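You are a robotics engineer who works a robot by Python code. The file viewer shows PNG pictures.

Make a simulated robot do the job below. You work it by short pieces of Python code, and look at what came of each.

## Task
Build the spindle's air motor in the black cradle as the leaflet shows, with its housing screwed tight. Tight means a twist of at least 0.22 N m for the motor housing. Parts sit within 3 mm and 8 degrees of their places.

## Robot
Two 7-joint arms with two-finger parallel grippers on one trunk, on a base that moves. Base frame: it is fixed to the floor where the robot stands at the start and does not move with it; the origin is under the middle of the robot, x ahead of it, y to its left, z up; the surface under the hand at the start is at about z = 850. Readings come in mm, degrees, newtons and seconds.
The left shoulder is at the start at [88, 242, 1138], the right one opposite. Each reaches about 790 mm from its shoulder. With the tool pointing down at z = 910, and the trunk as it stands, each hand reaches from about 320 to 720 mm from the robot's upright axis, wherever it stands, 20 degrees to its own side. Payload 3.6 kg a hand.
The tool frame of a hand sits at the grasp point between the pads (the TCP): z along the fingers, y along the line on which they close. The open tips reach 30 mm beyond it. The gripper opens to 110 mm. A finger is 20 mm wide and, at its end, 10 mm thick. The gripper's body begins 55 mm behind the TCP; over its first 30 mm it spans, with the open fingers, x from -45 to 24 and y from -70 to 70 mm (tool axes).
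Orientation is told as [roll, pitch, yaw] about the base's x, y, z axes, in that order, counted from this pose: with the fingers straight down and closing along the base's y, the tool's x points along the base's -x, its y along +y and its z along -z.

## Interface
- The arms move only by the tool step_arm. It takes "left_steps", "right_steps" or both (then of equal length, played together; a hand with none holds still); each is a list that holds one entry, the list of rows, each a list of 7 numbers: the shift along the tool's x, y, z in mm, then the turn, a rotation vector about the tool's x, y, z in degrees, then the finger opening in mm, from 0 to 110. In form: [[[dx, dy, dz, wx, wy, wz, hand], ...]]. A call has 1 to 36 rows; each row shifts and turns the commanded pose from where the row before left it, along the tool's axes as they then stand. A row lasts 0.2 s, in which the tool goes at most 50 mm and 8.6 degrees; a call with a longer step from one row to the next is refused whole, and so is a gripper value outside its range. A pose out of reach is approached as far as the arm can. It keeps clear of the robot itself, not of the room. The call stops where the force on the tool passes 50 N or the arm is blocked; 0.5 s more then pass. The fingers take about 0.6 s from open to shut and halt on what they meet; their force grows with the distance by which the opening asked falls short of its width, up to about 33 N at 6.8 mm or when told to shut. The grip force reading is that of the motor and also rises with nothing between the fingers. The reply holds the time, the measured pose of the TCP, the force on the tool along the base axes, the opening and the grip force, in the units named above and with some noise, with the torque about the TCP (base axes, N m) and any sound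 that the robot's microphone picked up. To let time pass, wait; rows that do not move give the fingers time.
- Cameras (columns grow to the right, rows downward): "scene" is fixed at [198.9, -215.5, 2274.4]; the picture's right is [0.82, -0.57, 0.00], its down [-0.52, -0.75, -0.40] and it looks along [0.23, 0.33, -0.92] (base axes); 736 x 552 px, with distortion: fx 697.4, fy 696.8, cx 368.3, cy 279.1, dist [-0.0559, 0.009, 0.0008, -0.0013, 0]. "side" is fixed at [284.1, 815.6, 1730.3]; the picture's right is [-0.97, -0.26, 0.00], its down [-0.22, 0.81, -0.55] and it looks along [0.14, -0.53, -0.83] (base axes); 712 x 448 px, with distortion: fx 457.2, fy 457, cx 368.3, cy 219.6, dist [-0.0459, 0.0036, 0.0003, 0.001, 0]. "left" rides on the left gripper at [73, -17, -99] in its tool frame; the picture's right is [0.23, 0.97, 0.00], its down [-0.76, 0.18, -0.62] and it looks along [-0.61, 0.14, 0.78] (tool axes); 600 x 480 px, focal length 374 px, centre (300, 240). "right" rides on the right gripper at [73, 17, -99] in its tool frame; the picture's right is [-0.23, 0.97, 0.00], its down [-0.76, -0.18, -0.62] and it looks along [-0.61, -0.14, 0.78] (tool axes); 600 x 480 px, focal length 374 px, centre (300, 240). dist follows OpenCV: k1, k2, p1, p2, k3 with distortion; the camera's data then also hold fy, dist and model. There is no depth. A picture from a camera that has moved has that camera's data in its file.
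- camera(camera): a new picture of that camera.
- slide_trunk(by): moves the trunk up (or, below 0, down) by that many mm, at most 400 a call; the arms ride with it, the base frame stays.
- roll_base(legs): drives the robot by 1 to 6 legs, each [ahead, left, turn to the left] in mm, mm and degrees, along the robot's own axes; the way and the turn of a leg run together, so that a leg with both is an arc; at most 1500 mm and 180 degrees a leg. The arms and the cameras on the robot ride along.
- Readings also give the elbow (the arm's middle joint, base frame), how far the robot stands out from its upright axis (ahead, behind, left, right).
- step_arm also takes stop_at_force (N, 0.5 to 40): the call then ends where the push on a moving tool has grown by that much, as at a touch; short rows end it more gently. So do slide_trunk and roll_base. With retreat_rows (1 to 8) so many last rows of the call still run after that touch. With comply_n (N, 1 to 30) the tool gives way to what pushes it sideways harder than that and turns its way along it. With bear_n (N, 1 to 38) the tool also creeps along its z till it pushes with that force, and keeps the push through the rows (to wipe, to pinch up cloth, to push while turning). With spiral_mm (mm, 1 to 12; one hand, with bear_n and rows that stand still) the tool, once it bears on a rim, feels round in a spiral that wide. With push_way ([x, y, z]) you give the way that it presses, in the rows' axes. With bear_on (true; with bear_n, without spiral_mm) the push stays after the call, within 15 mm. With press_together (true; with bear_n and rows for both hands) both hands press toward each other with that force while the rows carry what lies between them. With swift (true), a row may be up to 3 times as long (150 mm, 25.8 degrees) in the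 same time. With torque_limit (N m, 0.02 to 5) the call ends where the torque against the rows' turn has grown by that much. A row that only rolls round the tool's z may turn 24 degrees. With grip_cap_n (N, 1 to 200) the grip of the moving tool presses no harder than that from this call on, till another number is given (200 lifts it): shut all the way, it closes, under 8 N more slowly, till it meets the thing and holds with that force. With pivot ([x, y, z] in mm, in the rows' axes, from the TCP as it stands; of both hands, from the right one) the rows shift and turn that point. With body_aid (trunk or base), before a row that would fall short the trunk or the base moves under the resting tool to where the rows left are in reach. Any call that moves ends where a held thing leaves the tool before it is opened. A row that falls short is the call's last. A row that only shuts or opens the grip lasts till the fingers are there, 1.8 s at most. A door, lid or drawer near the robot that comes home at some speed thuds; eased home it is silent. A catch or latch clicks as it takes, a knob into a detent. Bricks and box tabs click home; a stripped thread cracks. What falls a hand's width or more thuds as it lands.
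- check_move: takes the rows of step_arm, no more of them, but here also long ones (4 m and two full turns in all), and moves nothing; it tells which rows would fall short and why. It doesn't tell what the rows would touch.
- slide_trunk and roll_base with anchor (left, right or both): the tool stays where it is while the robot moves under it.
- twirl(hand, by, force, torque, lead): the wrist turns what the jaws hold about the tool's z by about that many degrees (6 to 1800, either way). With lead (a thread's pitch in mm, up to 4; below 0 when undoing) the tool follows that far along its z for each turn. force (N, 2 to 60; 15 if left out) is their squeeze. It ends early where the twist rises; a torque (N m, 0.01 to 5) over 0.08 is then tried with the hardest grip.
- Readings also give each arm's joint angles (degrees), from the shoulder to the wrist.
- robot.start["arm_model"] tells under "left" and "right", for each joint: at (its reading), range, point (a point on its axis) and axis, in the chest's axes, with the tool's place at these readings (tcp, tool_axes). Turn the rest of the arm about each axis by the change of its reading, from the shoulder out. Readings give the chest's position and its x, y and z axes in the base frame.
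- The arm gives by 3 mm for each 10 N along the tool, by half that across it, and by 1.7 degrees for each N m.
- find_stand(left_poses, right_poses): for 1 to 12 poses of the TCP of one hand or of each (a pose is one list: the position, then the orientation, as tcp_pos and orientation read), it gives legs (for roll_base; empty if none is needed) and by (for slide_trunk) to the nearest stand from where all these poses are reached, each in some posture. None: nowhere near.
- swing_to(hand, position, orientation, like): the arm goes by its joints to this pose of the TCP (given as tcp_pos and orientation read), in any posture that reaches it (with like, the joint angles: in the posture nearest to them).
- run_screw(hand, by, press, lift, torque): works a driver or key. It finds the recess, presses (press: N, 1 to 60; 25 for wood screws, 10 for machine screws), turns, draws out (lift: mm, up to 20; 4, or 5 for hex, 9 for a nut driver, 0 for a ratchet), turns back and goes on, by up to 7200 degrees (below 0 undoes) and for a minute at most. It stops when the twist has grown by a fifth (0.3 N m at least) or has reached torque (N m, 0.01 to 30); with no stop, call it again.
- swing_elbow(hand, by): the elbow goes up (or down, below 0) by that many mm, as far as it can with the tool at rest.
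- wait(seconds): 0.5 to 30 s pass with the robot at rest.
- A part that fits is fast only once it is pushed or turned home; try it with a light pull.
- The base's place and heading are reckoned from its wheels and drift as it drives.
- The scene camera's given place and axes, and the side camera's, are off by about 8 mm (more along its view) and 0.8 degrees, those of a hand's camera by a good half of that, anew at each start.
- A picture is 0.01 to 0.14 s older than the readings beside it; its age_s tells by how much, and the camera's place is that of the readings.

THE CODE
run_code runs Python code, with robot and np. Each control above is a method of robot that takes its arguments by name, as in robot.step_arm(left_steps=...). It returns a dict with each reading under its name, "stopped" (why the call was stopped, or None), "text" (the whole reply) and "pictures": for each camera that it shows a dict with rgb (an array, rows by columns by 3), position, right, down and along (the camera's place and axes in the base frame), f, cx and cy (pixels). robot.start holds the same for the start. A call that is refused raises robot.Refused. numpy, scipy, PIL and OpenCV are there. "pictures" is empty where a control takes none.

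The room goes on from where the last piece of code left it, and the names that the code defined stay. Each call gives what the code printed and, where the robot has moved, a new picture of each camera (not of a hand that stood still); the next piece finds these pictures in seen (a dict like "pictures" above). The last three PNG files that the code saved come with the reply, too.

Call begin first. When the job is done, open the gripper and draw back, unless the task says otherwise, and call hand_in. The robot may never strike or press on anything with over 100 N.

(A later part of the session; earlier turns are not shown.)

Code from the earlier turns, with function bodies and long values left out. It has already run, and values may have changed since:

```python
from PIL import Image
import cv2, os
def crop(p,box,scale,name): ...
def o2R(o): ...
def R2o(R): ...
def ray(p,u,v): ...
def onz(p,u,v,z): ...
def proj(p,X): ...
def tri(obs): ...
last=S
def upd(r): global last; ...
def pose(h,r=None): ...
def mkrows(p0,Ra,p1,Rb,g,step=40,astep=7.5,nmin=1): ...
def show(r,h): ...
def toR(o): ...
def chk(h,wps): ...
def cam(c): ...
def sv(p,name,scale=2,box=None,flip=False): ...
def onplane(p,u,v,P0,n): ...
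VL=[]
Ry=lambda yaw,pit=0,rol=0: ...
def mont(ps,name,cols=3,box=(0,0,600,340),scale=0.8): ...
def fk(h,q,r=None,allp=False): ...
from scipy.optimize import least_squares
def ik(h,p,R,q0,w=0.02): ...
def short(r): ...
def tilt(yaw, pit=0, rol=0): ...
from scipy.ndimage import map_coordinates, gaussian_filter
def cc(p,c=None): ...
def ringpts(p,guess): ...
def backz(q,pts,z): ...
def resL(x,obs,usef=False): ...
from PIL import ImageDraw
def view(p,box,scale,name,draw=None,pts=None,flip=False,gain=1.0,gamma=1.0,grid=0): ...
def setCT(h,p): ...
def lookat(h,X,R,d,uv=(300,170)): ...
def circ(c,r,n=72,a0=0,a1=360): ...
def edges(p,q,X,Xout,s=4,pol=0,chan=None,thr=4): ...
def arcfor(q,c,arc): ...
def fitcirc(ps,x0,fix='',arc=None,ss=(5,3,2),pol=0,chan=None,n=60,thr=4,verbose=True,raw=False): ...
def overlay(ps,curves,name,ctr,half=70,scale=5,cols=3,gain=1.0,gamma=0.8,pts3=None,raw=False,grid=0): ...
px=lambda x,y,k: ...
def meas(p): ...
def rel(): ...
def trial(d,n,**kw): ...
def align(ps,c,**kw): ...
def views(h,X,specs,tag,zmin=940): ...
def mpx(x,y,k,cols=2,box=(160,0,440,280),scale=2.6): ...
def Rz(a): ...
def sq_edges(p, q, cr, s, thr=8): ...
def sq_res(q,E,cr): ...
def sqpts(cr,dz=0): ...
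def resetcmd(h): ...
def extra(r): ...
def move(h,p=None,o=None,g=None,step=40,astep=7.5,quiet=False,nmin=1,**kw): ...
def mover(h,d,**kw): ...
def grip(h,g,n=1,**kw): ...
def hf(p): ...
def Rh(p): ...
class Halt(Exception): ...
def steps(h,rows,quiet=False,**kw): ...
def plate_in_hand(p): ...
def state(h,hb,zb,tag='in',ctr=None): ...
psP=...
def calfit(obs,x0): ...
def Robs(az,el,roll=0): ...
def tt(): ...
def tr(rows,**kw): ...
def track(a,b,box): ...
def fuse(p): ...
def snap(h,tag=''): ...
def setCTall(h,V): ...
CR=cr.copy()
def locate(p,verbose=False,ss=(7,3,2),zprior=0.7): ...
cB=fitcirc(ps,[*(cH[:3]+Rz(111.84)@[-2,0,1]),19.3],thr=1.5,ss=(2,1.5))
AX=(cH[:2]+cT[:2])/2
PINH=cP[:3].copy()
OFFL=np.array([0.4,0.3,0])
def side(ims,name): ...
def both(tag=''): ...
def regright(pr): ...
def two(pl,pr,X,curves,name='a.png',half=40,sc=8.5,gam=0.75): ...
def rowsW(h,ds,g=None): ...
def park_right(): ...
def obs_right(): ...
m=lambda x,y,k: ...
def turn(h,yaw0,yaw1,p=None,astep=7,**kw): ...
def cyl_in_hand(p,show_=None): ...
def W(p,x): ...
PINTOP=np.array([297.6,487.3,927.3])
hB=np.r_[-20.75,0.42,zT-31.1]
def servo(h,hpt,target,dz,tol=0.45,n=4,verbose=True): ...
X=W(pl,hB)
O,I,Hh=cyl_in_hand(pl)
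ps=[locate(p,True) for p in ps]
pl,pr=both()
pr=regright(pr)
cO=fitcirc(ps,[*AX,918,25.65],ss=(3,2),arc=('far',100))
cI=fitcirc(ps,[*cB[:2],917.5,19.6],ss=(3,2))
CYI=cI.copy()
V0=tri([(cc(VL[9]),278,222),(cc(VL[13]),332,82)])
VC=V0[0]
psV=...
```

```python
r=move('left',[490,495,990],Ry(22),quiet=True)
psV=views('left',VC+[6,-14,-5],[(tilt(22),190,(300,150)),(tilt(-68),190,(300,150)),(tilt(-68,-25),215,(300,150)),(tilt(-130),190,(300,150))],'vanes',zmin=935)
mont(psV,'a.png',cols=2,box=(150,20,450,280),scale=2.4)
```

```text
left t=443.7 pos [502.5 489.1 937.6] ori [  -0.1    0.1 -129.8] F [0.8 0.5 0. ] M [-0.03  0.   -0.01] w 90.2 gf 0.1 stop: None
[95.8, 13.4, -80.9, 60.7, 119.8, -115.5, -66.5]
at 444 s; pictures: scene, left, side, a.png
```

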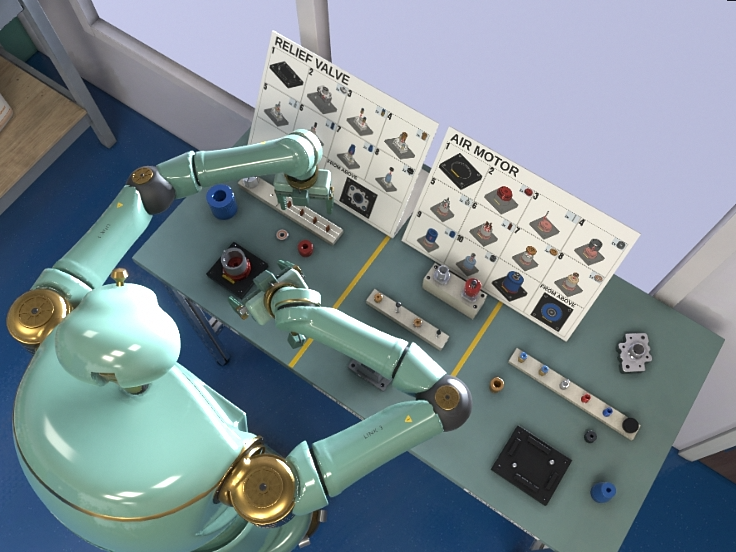

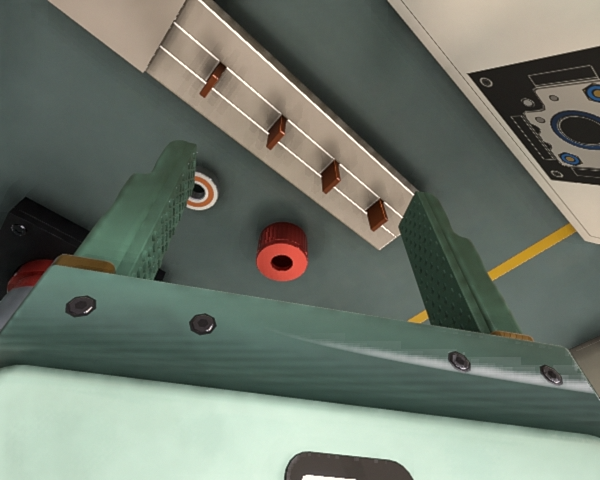

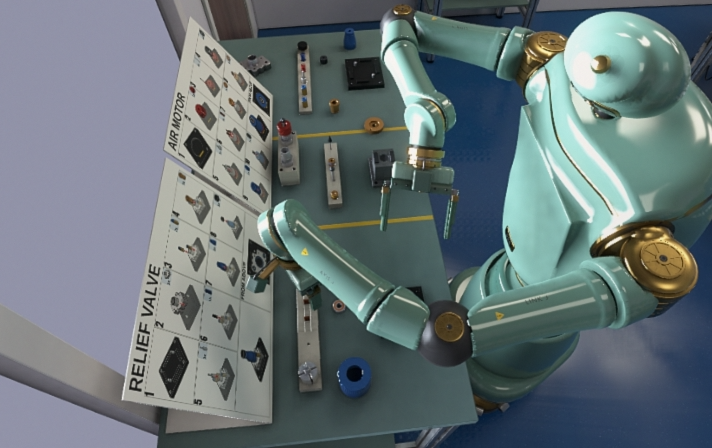

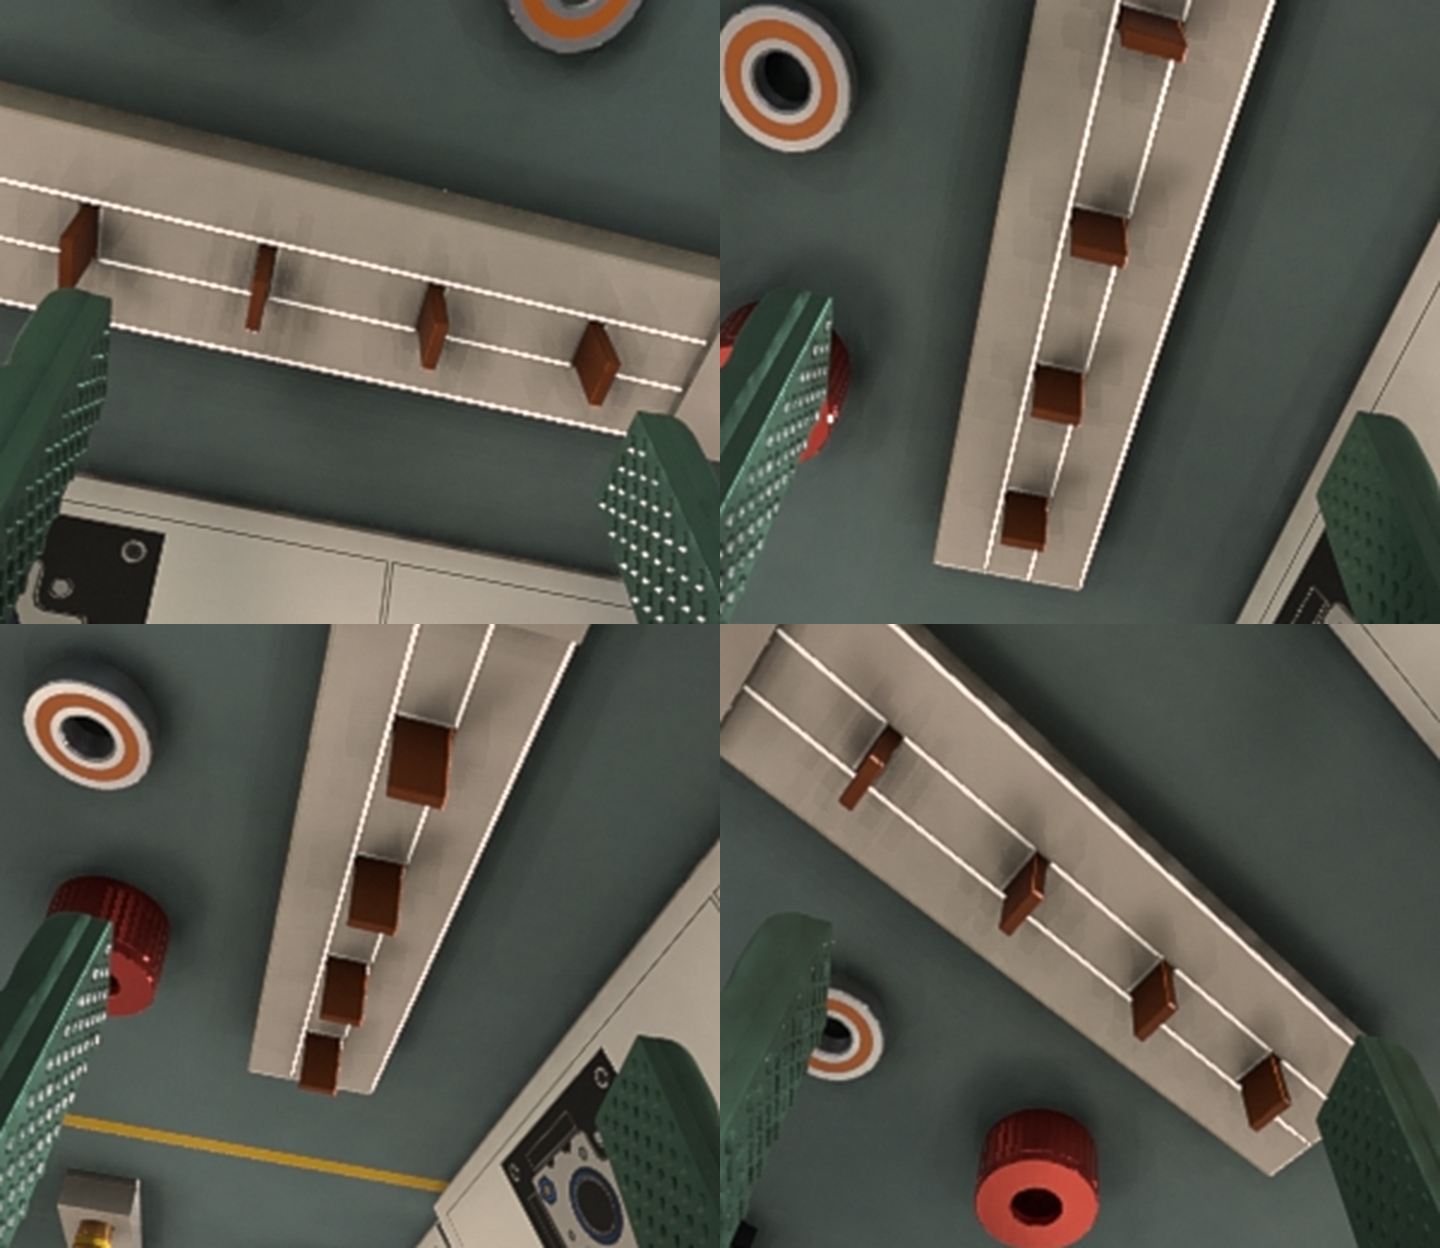

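```python
from scipy.spatial import ConvexHull
def boxpts(c,ztop,zbot,w,t,ang):
    R=Rz(ang); return np.array([np.r_[c[:2],0]+R@[sx*w/2,sy*t/2,0]+[0,0,z] for z in (ztop,zbot) for sx,sy in ((1,1),(1,-1),(-1,-1),(-1,1))])
def hull2(q,P):
    uv=proj(q,P); h=ConvexHull(uv); return uv[h.vertices]
def polydist(poly,pts):
    # signed distance to a convex polygon (positive outside)
    a=poly; b=np.roll(poly,-1,0); e=b-a; n=np.stack([e[:,1],-e[:,0]],1); n/=np.linalg.norm(n,axis=1)[:,None]
    return ((pts[:,None]-a[None])*n[None]).sum(2).max(1)
def brown(p):
    im=gaussian_filter(p['rgb'].astype(float),(0.5,0.5,0))
    return (im[...,0]-im[...,1])/(im[...,0]+im[...,1]+10)
def polyedge(p,poly,s,F,thr=0.05):
    out=[]
    for a,b in zip(poly,np.roll(poly,-1,0)):
        L=np.linalg.norm(b-a); 
        if L<3: continue
        n=np.array([b[1]-a[1],a[0]-b[0]])/L
        for f in np.linspace(0.12,0.88,max(2,int(L/1.5))):
            t=np.arange(-s,s+0.01,0.25); P_=a+(b-a)*f+t[:,None]*n
            v=map_coordinates(F,[P_[:,1],P_[:,0]],order=1); g=v[:-4]-v[4:]; k=g.argmax()
            if g[k]>thr and 0<k<len(g)-1:
                lo,hi=max(k-3,0),min(k+4,len(g)); w=np.clip(g[lo:hi]-0.6*g[k],0,None); out.append(a+(b-a)*f+n*(t[2:-2][lo:hi]@w/w.sum()))
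    return np.array(out).reshape(-1,2)
Q=[cc(p) for p in psV]; m=lambda x,y,k: mpx(x,y,k,box=(150,20,450,280),scale=2.4)
tops=[tri([(Q[0],*m(603,382,0)),(Q[1],*m(1151,46,1)),(Q[2],*m(416,798,2)),(Q[3],*m(862,785,3))]),
      tri([(Q[0],*m(435,343,0)),(Q[1],*m(1097,255,1)),(Q[2],*m(372,926,2)),(Q[3],*m(1022,910,3))]),
      tri([(Q[0],*m(259,305,0)),(Q[1],*m(1055,417,1)),(Q[2],*m(342,1020,2)),(Q[3],*m(1157,1020,3))]),
      tri([(Q[1],*m(1023,544,1)),(Q[2],*m(318,1090,2)),(Q[3],*m(1272,1110,3))])]
for t_ in tops: print(t_)
Fs=[brown(p) for p in psV]
x=np.r_[np.concatenate([t_[0][:2] for t_ in tops]),tops[1][0][2],864,11,2.6,22,np.zeros(12)]
def VB(x,i): return boxpts(x[2*i:2*i+2],x[8],x[9],x[10],x[11],x[12])
def QQ(x,k): return dict(Q[k],position=Q[k]['position']+x[13+3*k:16+3*k])
for s in (5,3,2.5):
    E={(i,k):polyedge(psV[k],hull2(QQ(x,k),VB(x,i)),s,Fs[k]) for i in range(4) for k in range(4) if (i,k)!=(3,0)}
    f=lambda x: np.concatenate([polydist(hull2(QQ(x,k),VB(x,i)),e) for (i,k),e in E.items() if len(e)]+[x[13:]*1.5])
    so=least_squares(f,x,loss='cauchy',f_scale=0.5); x=so.x
print(x[:8].reshape(4,2),x[8:13],x[13:].reshape(4,3),np.median(np.abs(so.fun))); xV=x.copy()
def dens(poly,n=8): return np.concatenate([a+(b-a)*np.linspace(0,1,n)[:,None] for a,b in zip(poly,np.roll(poly,-1,0))])
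ims=[]
for k in range(4):
    u,v=proj(QQ(x,k),[*x[2:4],875])[0]
    ims.append(view(psV[k],(u-22,v-30,int(u-22)+44,int(v-30)+60),8,None,draw=[dens(hull2(QQ(x,k),VB(x,1)),5)],gamma=0.7))
side(ims,'a.png')
```

```text
(array([481.02, 537.78, 883.11]), [0.76, 0.54, 0.98, 0.88])
(array([494.64, 504.62, 882.44]), [1.01, 0.42, 0.83, 0.71])
(array([508.24, 471.53, 882.96]), [1.36, 0.61, 1.01, 0.92])
(array([522.57, 437.65, 882.42]), [0.7, 0.56, 0.18])
[[481.48 538.4 ]
 [495.04 505.1 ]
 [508.57 471.81]
 [522.15 438.4 ]] [883.18 865.91   9.72   2.73  23.67] [[ 1.16 -0.04  0.34]
 [ 0.89 -0.04 -0.49]
 [-0.2  -0.02  0.07]
 [-0.05  0.97 -0.08]] 0.1745538563243808
at 444 s; pictures: a.png
```

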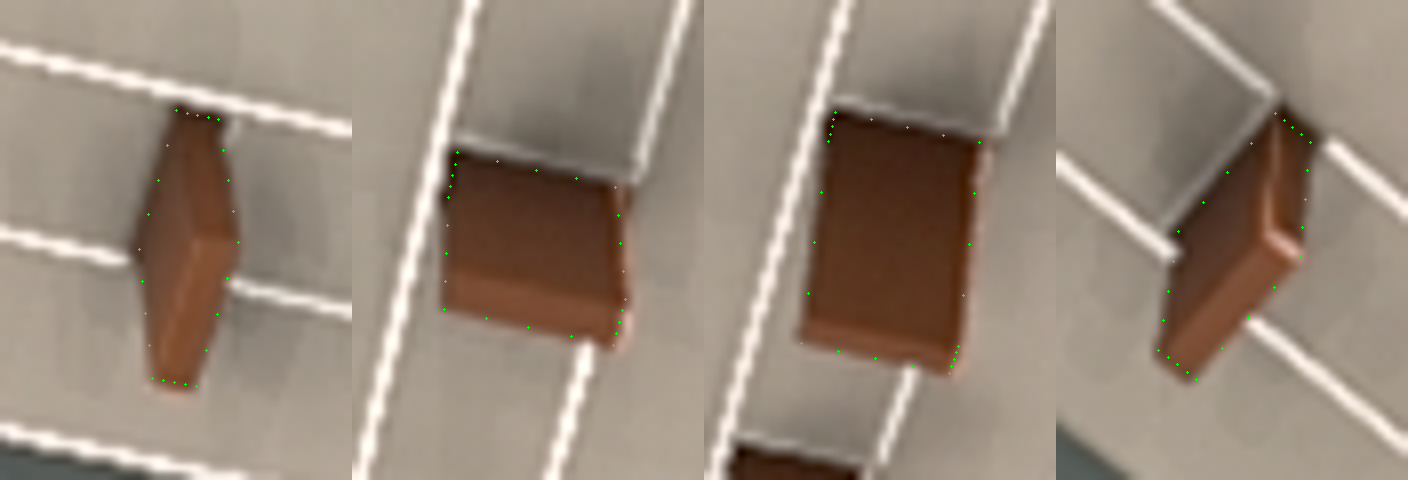

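```python
ROT=np.array([440.0,639.7,897.3])
r=move('left',[470,540,1000],Ry(-60),g=30,quiet=True)
r=move('left',[*ROT[:2],1000],Ry(22),quiet=True)
r=move('left',[*ROT[:2],972],Ry(22),quiet=True,step=10)
p=snap('left','rot')
def topview(p,c,z,half=30,sc=12,raw=False,yaw=0,gam=0.8):
    q=p if raw else cc(p)
    g=np.arange(-half,half,1/sc); R=Rz(yaw)
    A,B=np.meshgrid(-g,-g,indexing='ij')   # rows: x up, cols: y left
    X=np.stack([A.ravel(),B.ravel(),0*A.ravel()],1)@R.T+[c[0],c[1],z]
    uv=proj(q,X).reshape(*A.shape,2).astype(np.float32)
    im=cv2.remap(p['rgb'],uv[...,0],uv[...,1],cv2.INTER_CUBIC)
    im=Image.fromarray(((im/255.)**gam*255).astype(np.uint8)); d=ImageDraw.Draw(im); n=im.width
    for k in range(-half+half%5,half,5):
        x=n/2+k*sc; d.line([x,0,x,6],fill='white'); d.line([0,x,6,x],fill='white'); d.text((x-5,7),str(-k),fill='white'); d.text((8,x-5),str(-k),fill='white')
    for k in np.arange(0,n,12): d.point([(n/2,k),(k,n/2)],fill='lime')
    return im
side([topview(psP[k],ROT,897.3,half=22,sc=10,yaw=22) for k in (0,3)]+[topview(p,ROT,897.3,half=22,sc=10,yaw=22)],'a.png')
```

```text
at 450 s; pictures: scene, left, side, a.png
```

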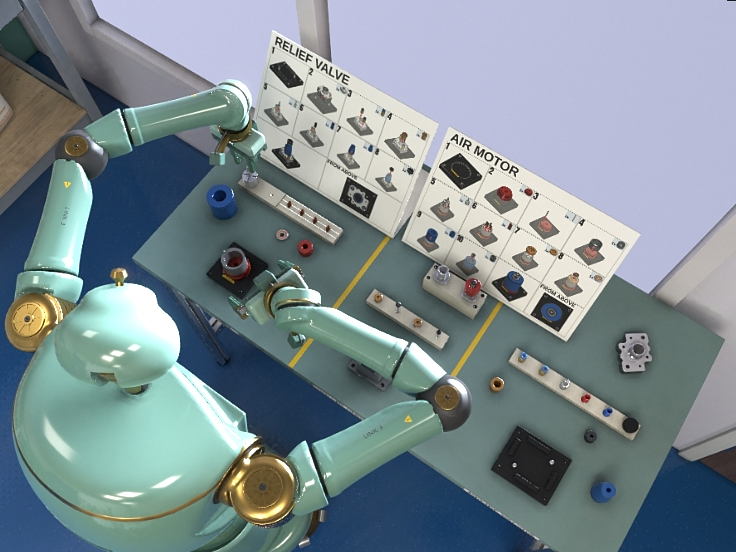

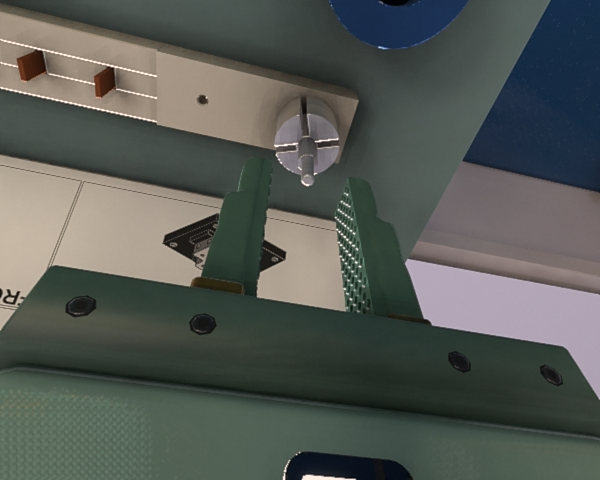

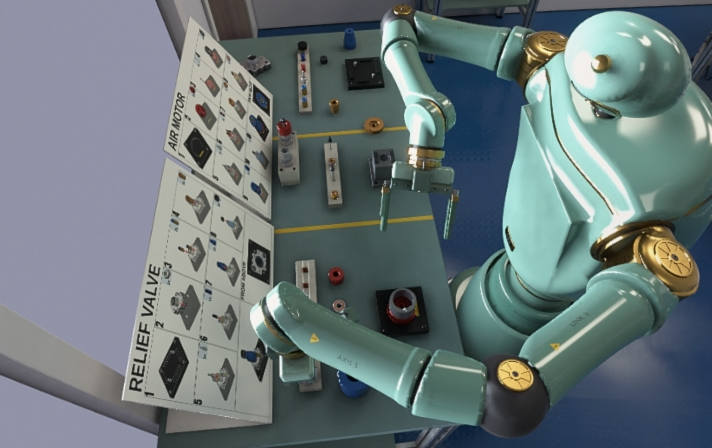

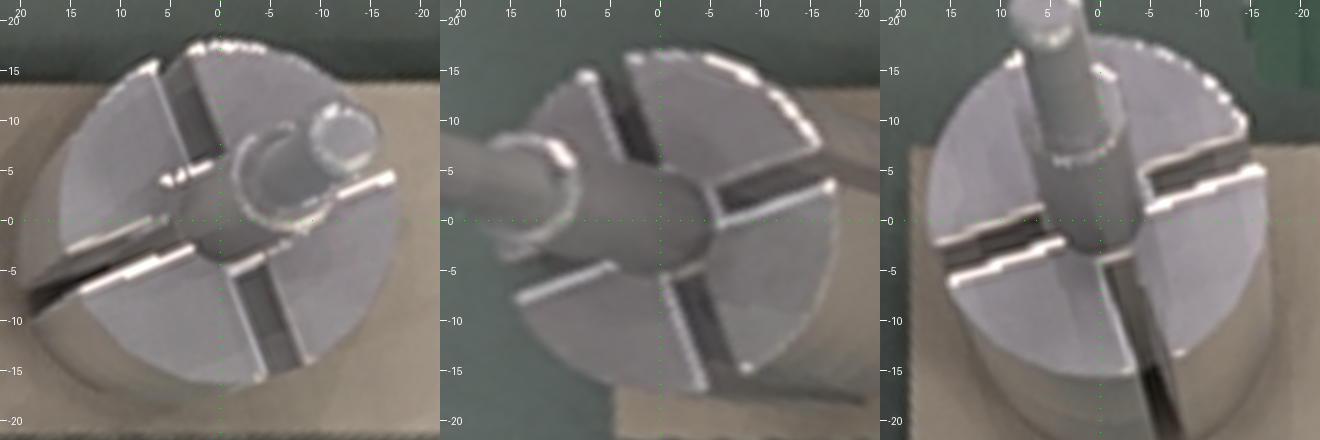

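```python
yawG=42.3
t=np.r_[ROT[:2]+[0.3,0.3],972]-Rz(yawG)@OFFL
r=move('left',t,Ry(yawG),quiet=True,g=26)
r=move('left',[t[0],t[1],931],Ry(yawG),step=6,stop_at_force=4)
p=snap('left','rot'); q=hf(p); zr=897.3-p['tcp'][2]; print(p['tcp'],zr)
c=fitcirc([q],[0.4,0.3,zr,17.1],fix='z',raw=True,ss=(4,3,2),arc=('near',60))
side([topview(q,[0.4,0.3],zr,half=24,sc=14,raw=True),view(p,(255,120,355,260),4.8,None,draw=[proj(q,circ(c,c[3])),proj(q,circ([0.4,0.3,zr+20.3],5)),proj(q,circ([0.4,0.3,zr+35.7],3.2))],grid=10)],'a.png')
```

```text
left t=453.2 pos [440.3 638.7 931. ] ori [-0.2 -0.1 42. ] F [ 0.  -0.8  0.3] M [ 0.01 -0.04  0.01] w 25.9 gf 0.0 stop: None
[439.43 638.71 929.91] -32.606793354669776
circle [ -0.85   0.28 -32.61  15.34] n [39] mad 0.10
at 454 s; pictures: scene, left, side, a.png
```

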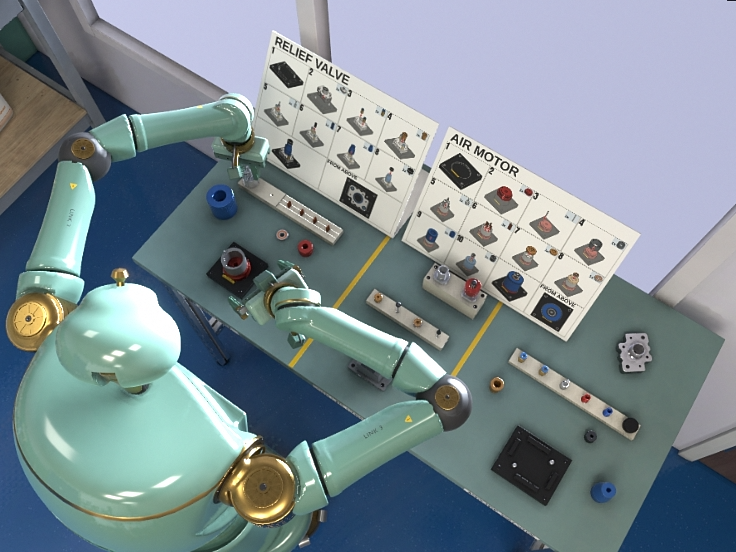

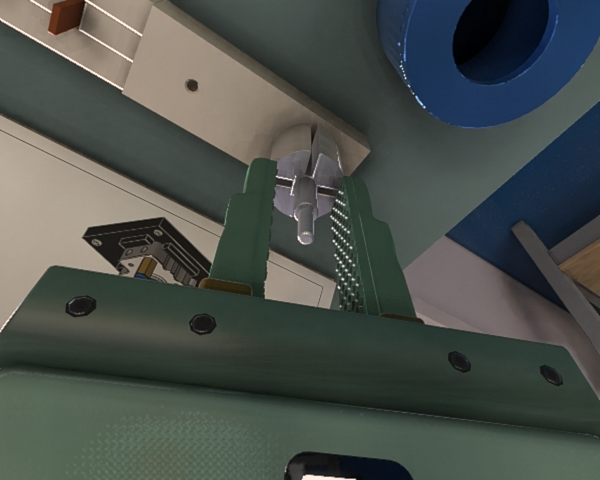

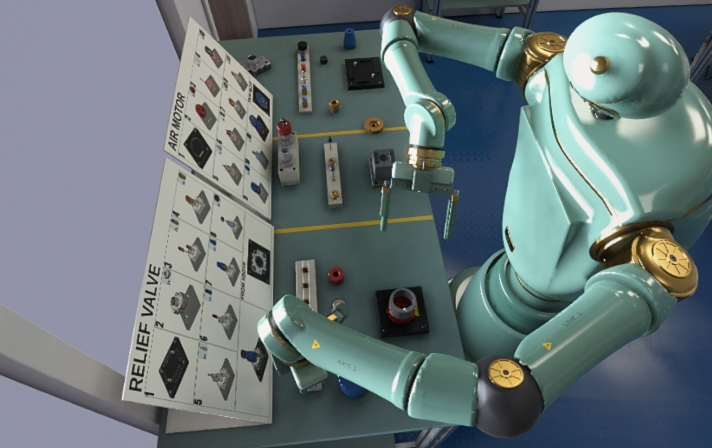

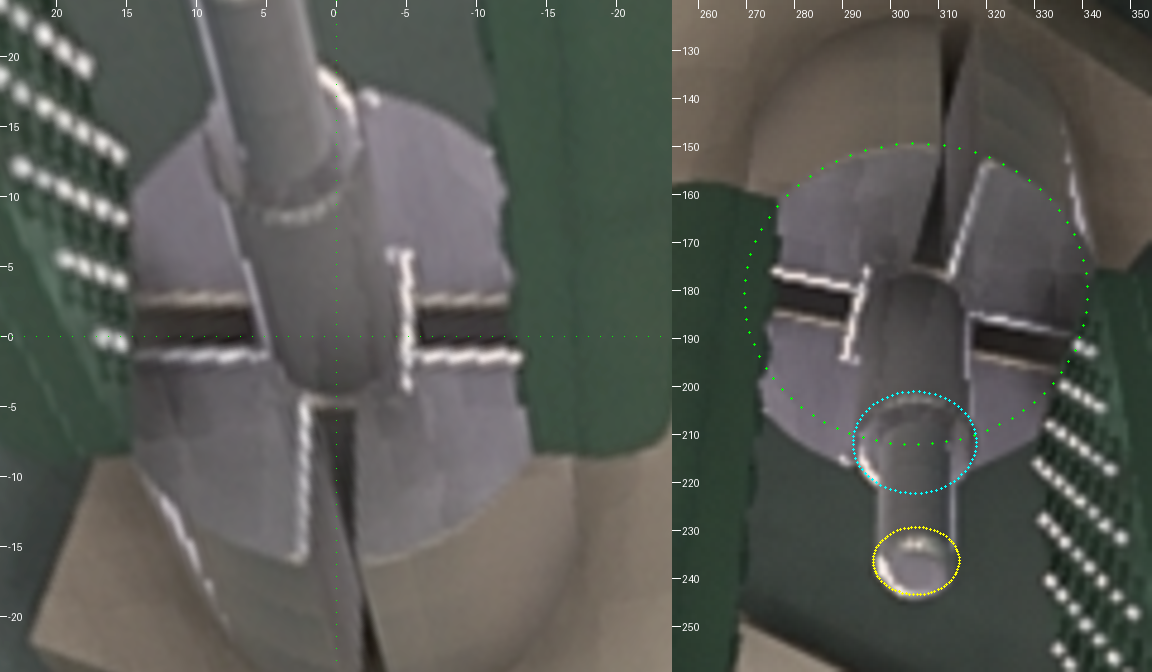

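```python
r=grip('left',16,quiet=True); r=grip('left',0); r=grip('left',0,n=2,quiet=True)
pG=snap('left','rotgrip'); print(last['left_mean force'])
r=mover('left',[0,0,26],step=3,stop_at_force=12)
pH=snap('left','rotheld'); print(last['left_mean force'])
zr=-33.2
side([topview(hf(pG),[0.4,0.3],zr,half=24,sc=14,raw=True),topview(hf(pH),[0.4,0.3],zr,half=24,sc=14,raw=True)],'a.png')
```

```text
left t=455.0 pos [440.4 638.5 930.5] ori [-0.1 -0.1 42.1] F [-0.5  1.4 -1. ] M [0.   0.03 0.  ] w 9.4 gf 32.7 stop: None
[-0.81, 0.33, 0.13]
left t=458.2 pos [440.9 639.2 957. ] ori [-0.1 -0.1 42.1] F [-0.7 -0.4 -1.7] M [0.01 0.01 0.  ] w 9.3 gf 33.0 stop: None
[-0.31, -0.08, -2.18]
at 459 s; pictures: scene, left, side, a.png
```

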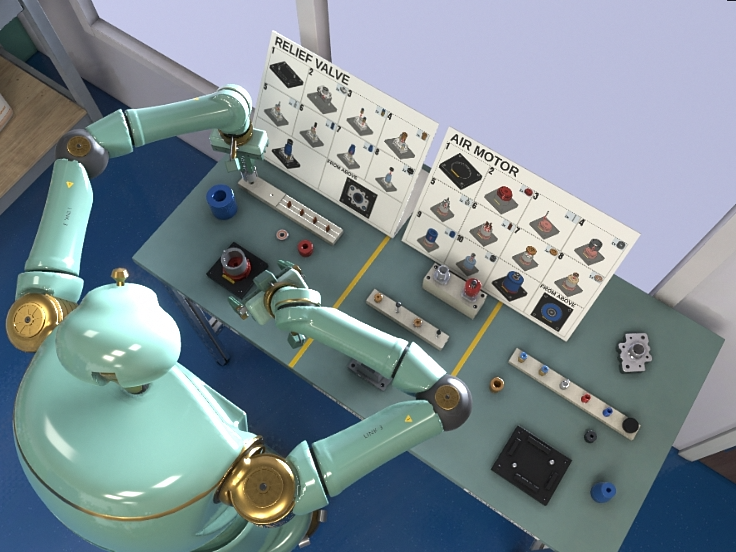

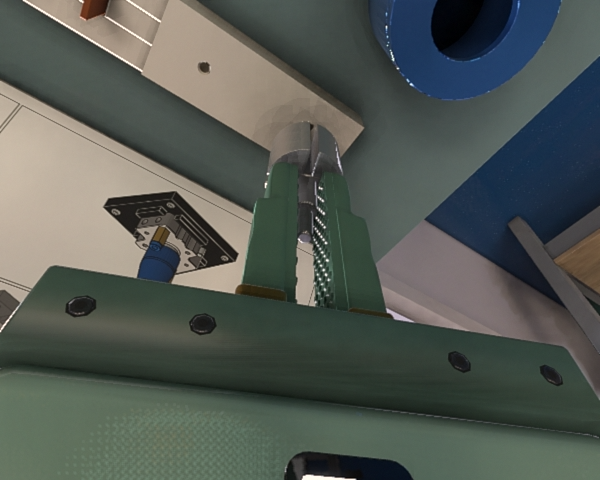

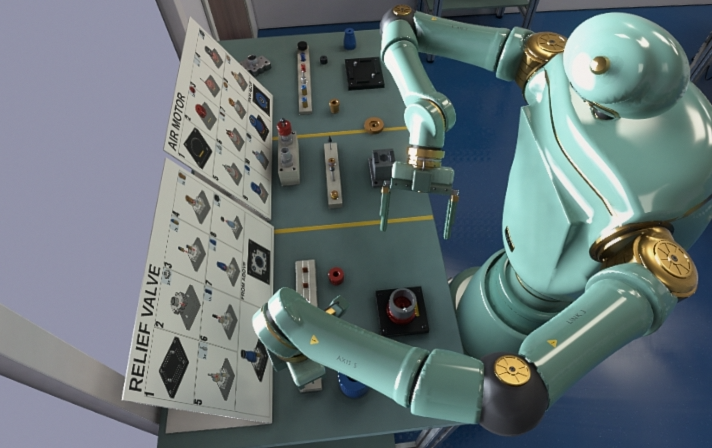

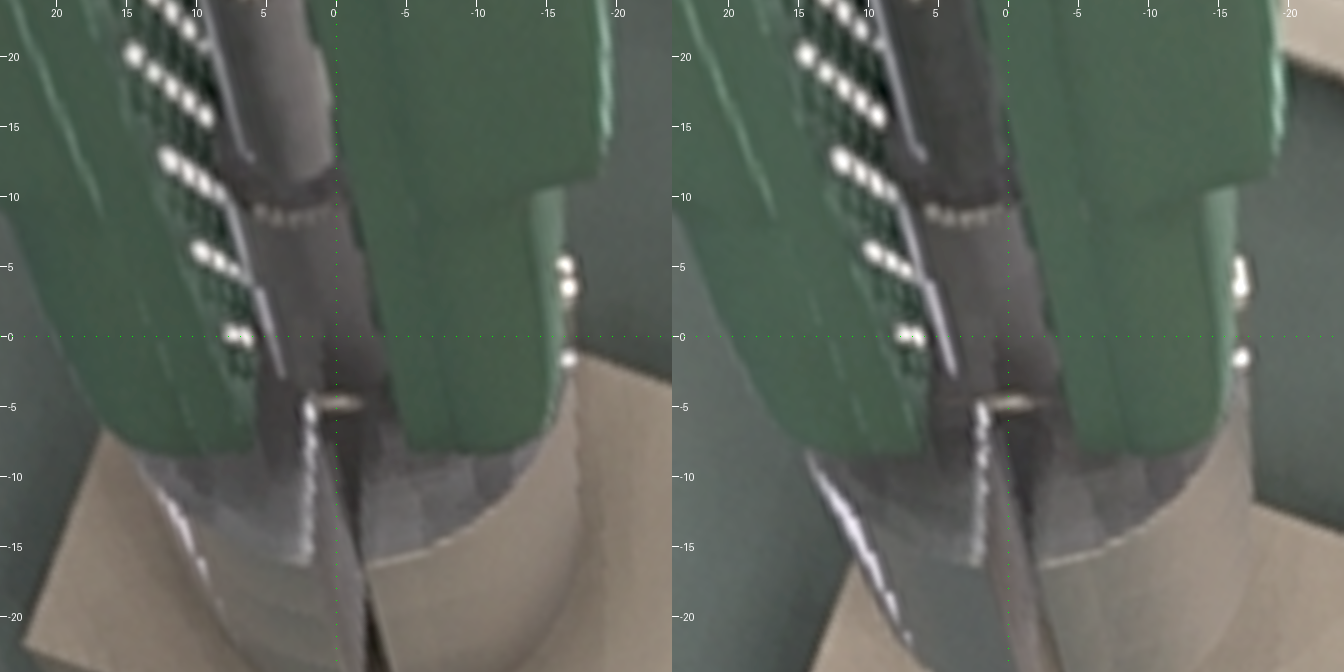

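```python
yawP=-68.0
r=move('left',[410,565,957],Ry(42.1),step=10,quiet=True)
r=turn('left',42.1,yawP,[385,535,960],astep=5)
hR=np.array([1.1,0.15,zr])
tgt=np.r_[AX,1012]-Rz(yawP)@np.r_[hR[:2],0]
r=move('left',[365,520,1012],Ry(yawP),step=8,quiet=True)
r=move('left',tgt,Ry(yawP),step=8)
pl,pr=both(); pr=regright(pr); print(W(pl,hR)-np.r_[AX,0])
cv=lambda p:[circ(W(p,hR),17.1),circ(W(p,hR+[0,0,-29]),17.1),circ(W(p,hR+[0,0,-41]),5),circ(CYI,CYI[3])]
two(pl,pr,W(pl,hR+[0,0,-30]),cv(pl),half=60,sc=5.8)
```

```text
left t=470.6 pos [ 304.6  471.1 1011.2] ori [  0.    0.  -67.8] F [-0.6  0.7 -1.6] M [ 0.   -0.01 -0.01] w 9.3 gf 32.8 stop: None
locate off [-0.29  0.48  1.12] inliers [(0, 34), (2, 40), (3, 14)]
locate off [-0.39  0.29  0.13] inliers [(0, 35), (1, 14), (2, 3), (3, 23)]
[ -0.85   1.8  979.27]
at 471 s; pictures: scene, left, side, a.png
```

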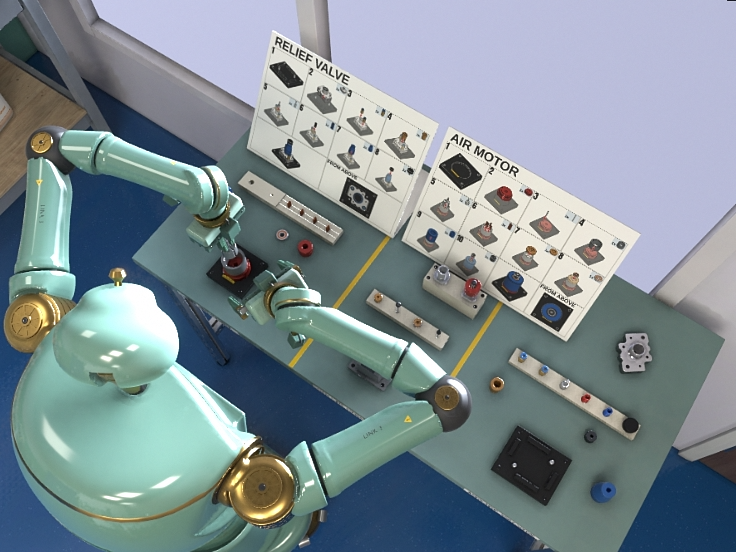

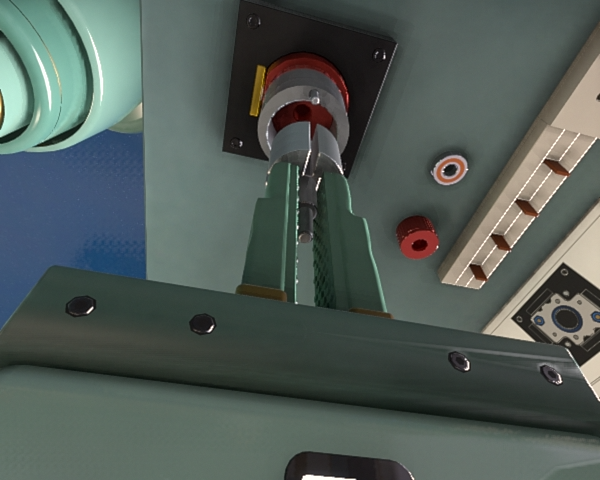

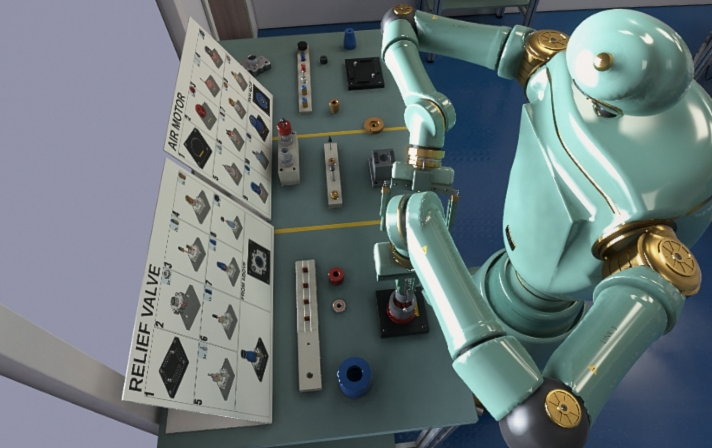

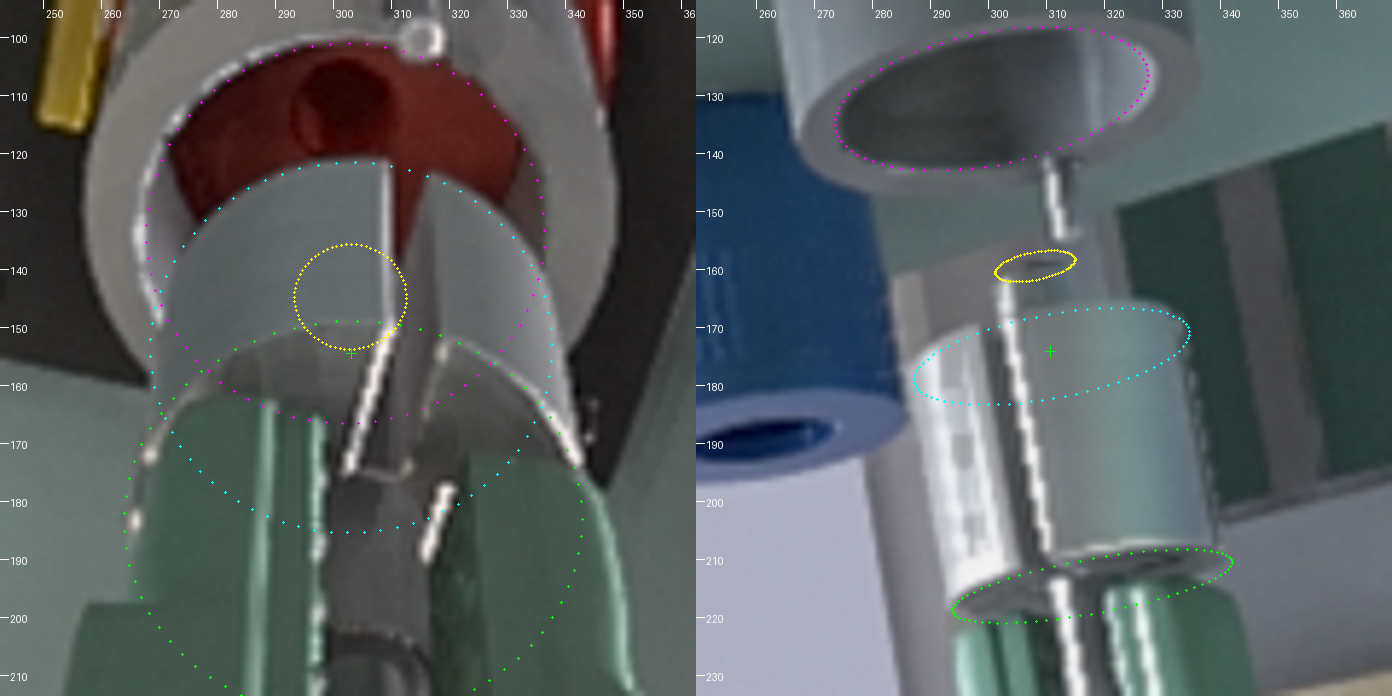

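```python
AX=np.array([305.4,467.7]); wide=Rz(-68)[:2,0]
hS=hR+[0,0,-40]
e=W(pl,hR)[:2]-(AX+1.2*wide)
r=mover('left',[-e[0],-e[1],-8],step=4,quiet=True)
r=mover('left',[0,0,-18],step=4,quiet=True,stop_at_force=5)
pl,e=servo('left',hS,np.r_[AX+1.2*wide,912],0,tol=0.7)
r=steps('left',rowsW('left',[(0,0,-2)]*9),stop_at_force=5)
pl,e=servo('left',hS,np.r_[AX+0.2*wide,892],0,tol=0.45)
pr=regright(both()[1])
two(pl,pr,W(pl,hR+[0,0,-15]),cv(pl),half=60,sc=5.8)
```

```text
servo err [-0.01 -0.85  0.09] F [0.01, -0.22, -2.01]
  servo err [0.19 0.09 0.93] F [-0.54, 0.22, -1.78]
left t=477.4 pos [305.8 466.1 966.9] ori [  0.    0.  -67.8] F [ 0.2  0.2 -1.6] M [ 0.01 -0.02  0.04] w 9.3 gf 33.0 stop: None
  servo err [ 0.52 -1.05  2.6 ] F [0.05, 0.16, -2.08]
  servo err [ 0.65 -0.12 -0.22] F [-0.18, -0.01, -2.31]
  servo err [ 0.29  0.35 -0.41] F [0.03, -0.01, -2.2]
  servo err [-1.85  1.31  0.08] F [-0.16, -0.1, -2.15]
locate off [-1.24  2.33 -0.2 ] inliers [(0, 38), (1, 27), (2, 40)]
locate off [-0.43  0.1   0.25] inliers [(0, 35), (1, 14), (2, 11), (3, 23)]
at 482 s; pictures: scene, left, side, a.png
```

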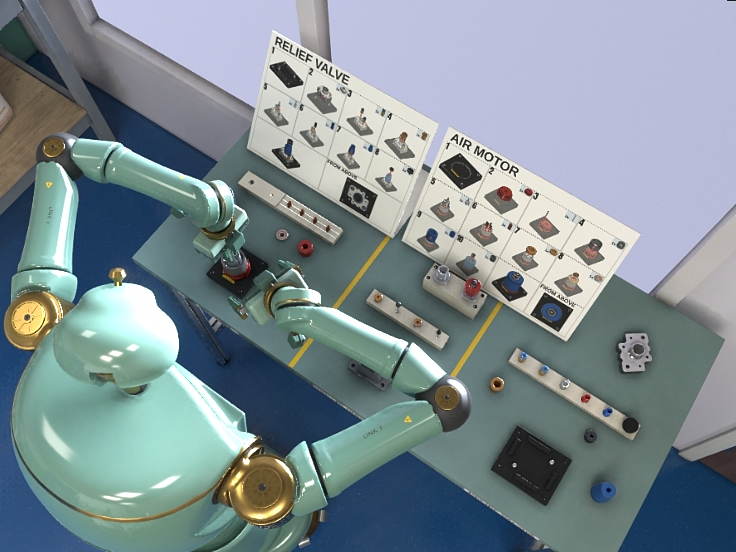

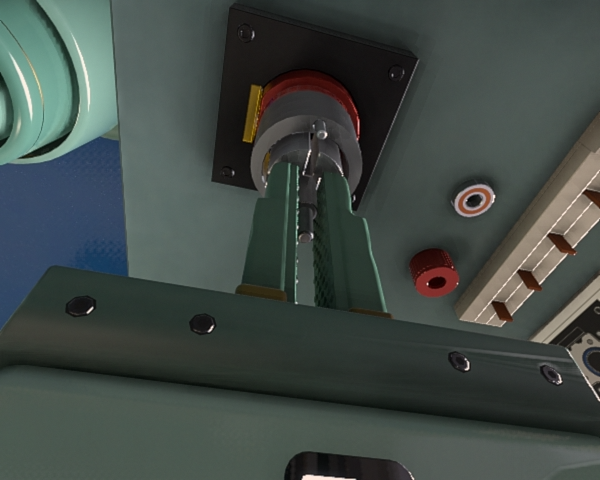

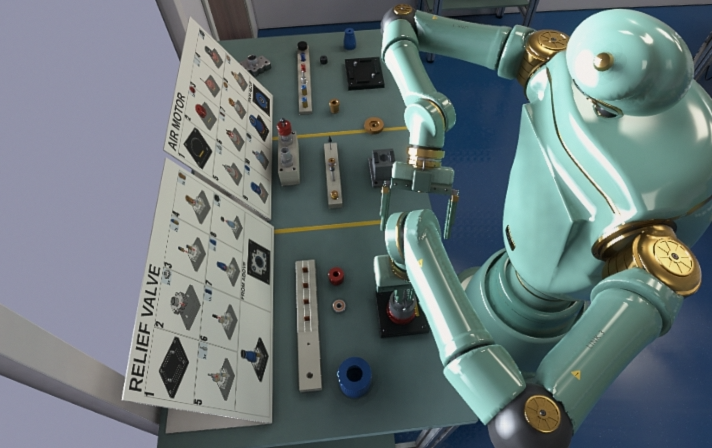

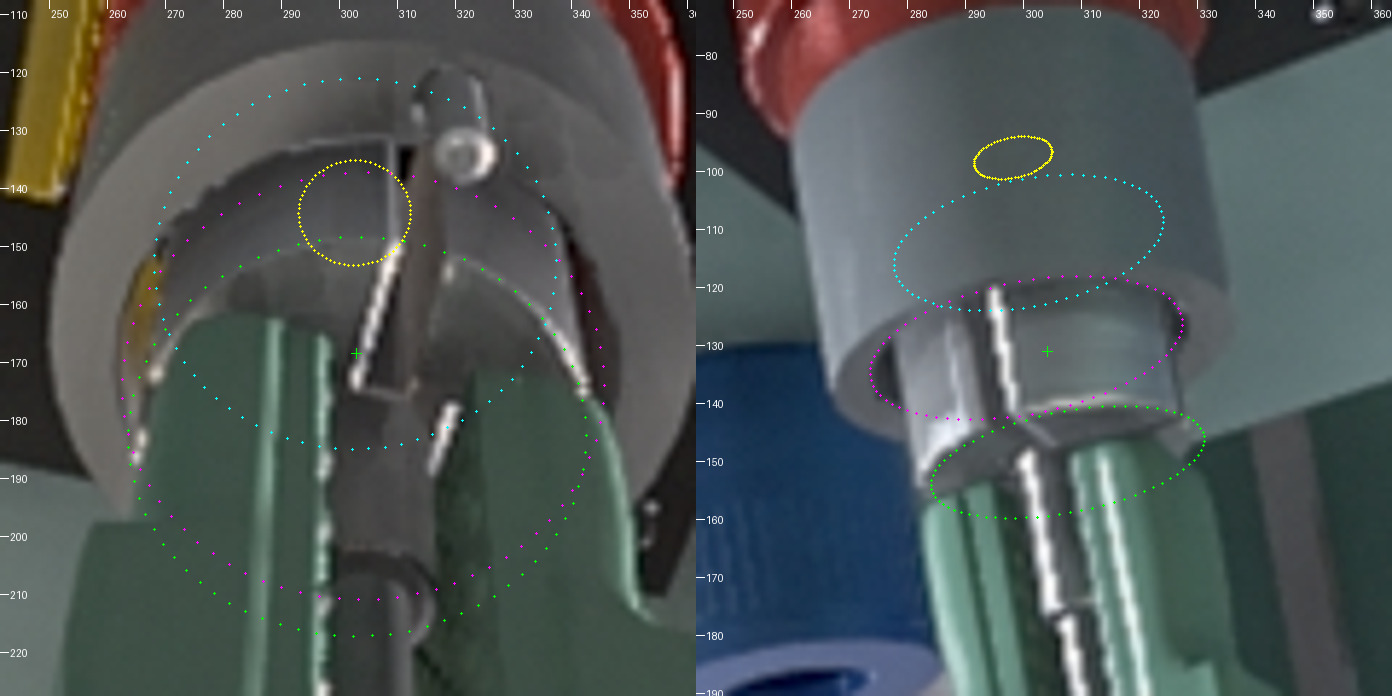

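```python
vs=[locate(v) for v in VL if v['tag']=='cradle'][1:]
side([topview(v,CR[:2]+Rz(CR[4])[:2,:2]@[-28,0],CR[2],half=20,sc=9,yaw=CR[4]) for v in vs],'a.png')
side([topview(v,CR[:2]+Rz(CR[4])[:2,:2]@[-28,0],CR[2]+1,half=20,sc=9,yaw=CR[4]) for v in vs],'b.png')
```

```text
at 482 s; pictures: a.png, b.png
```

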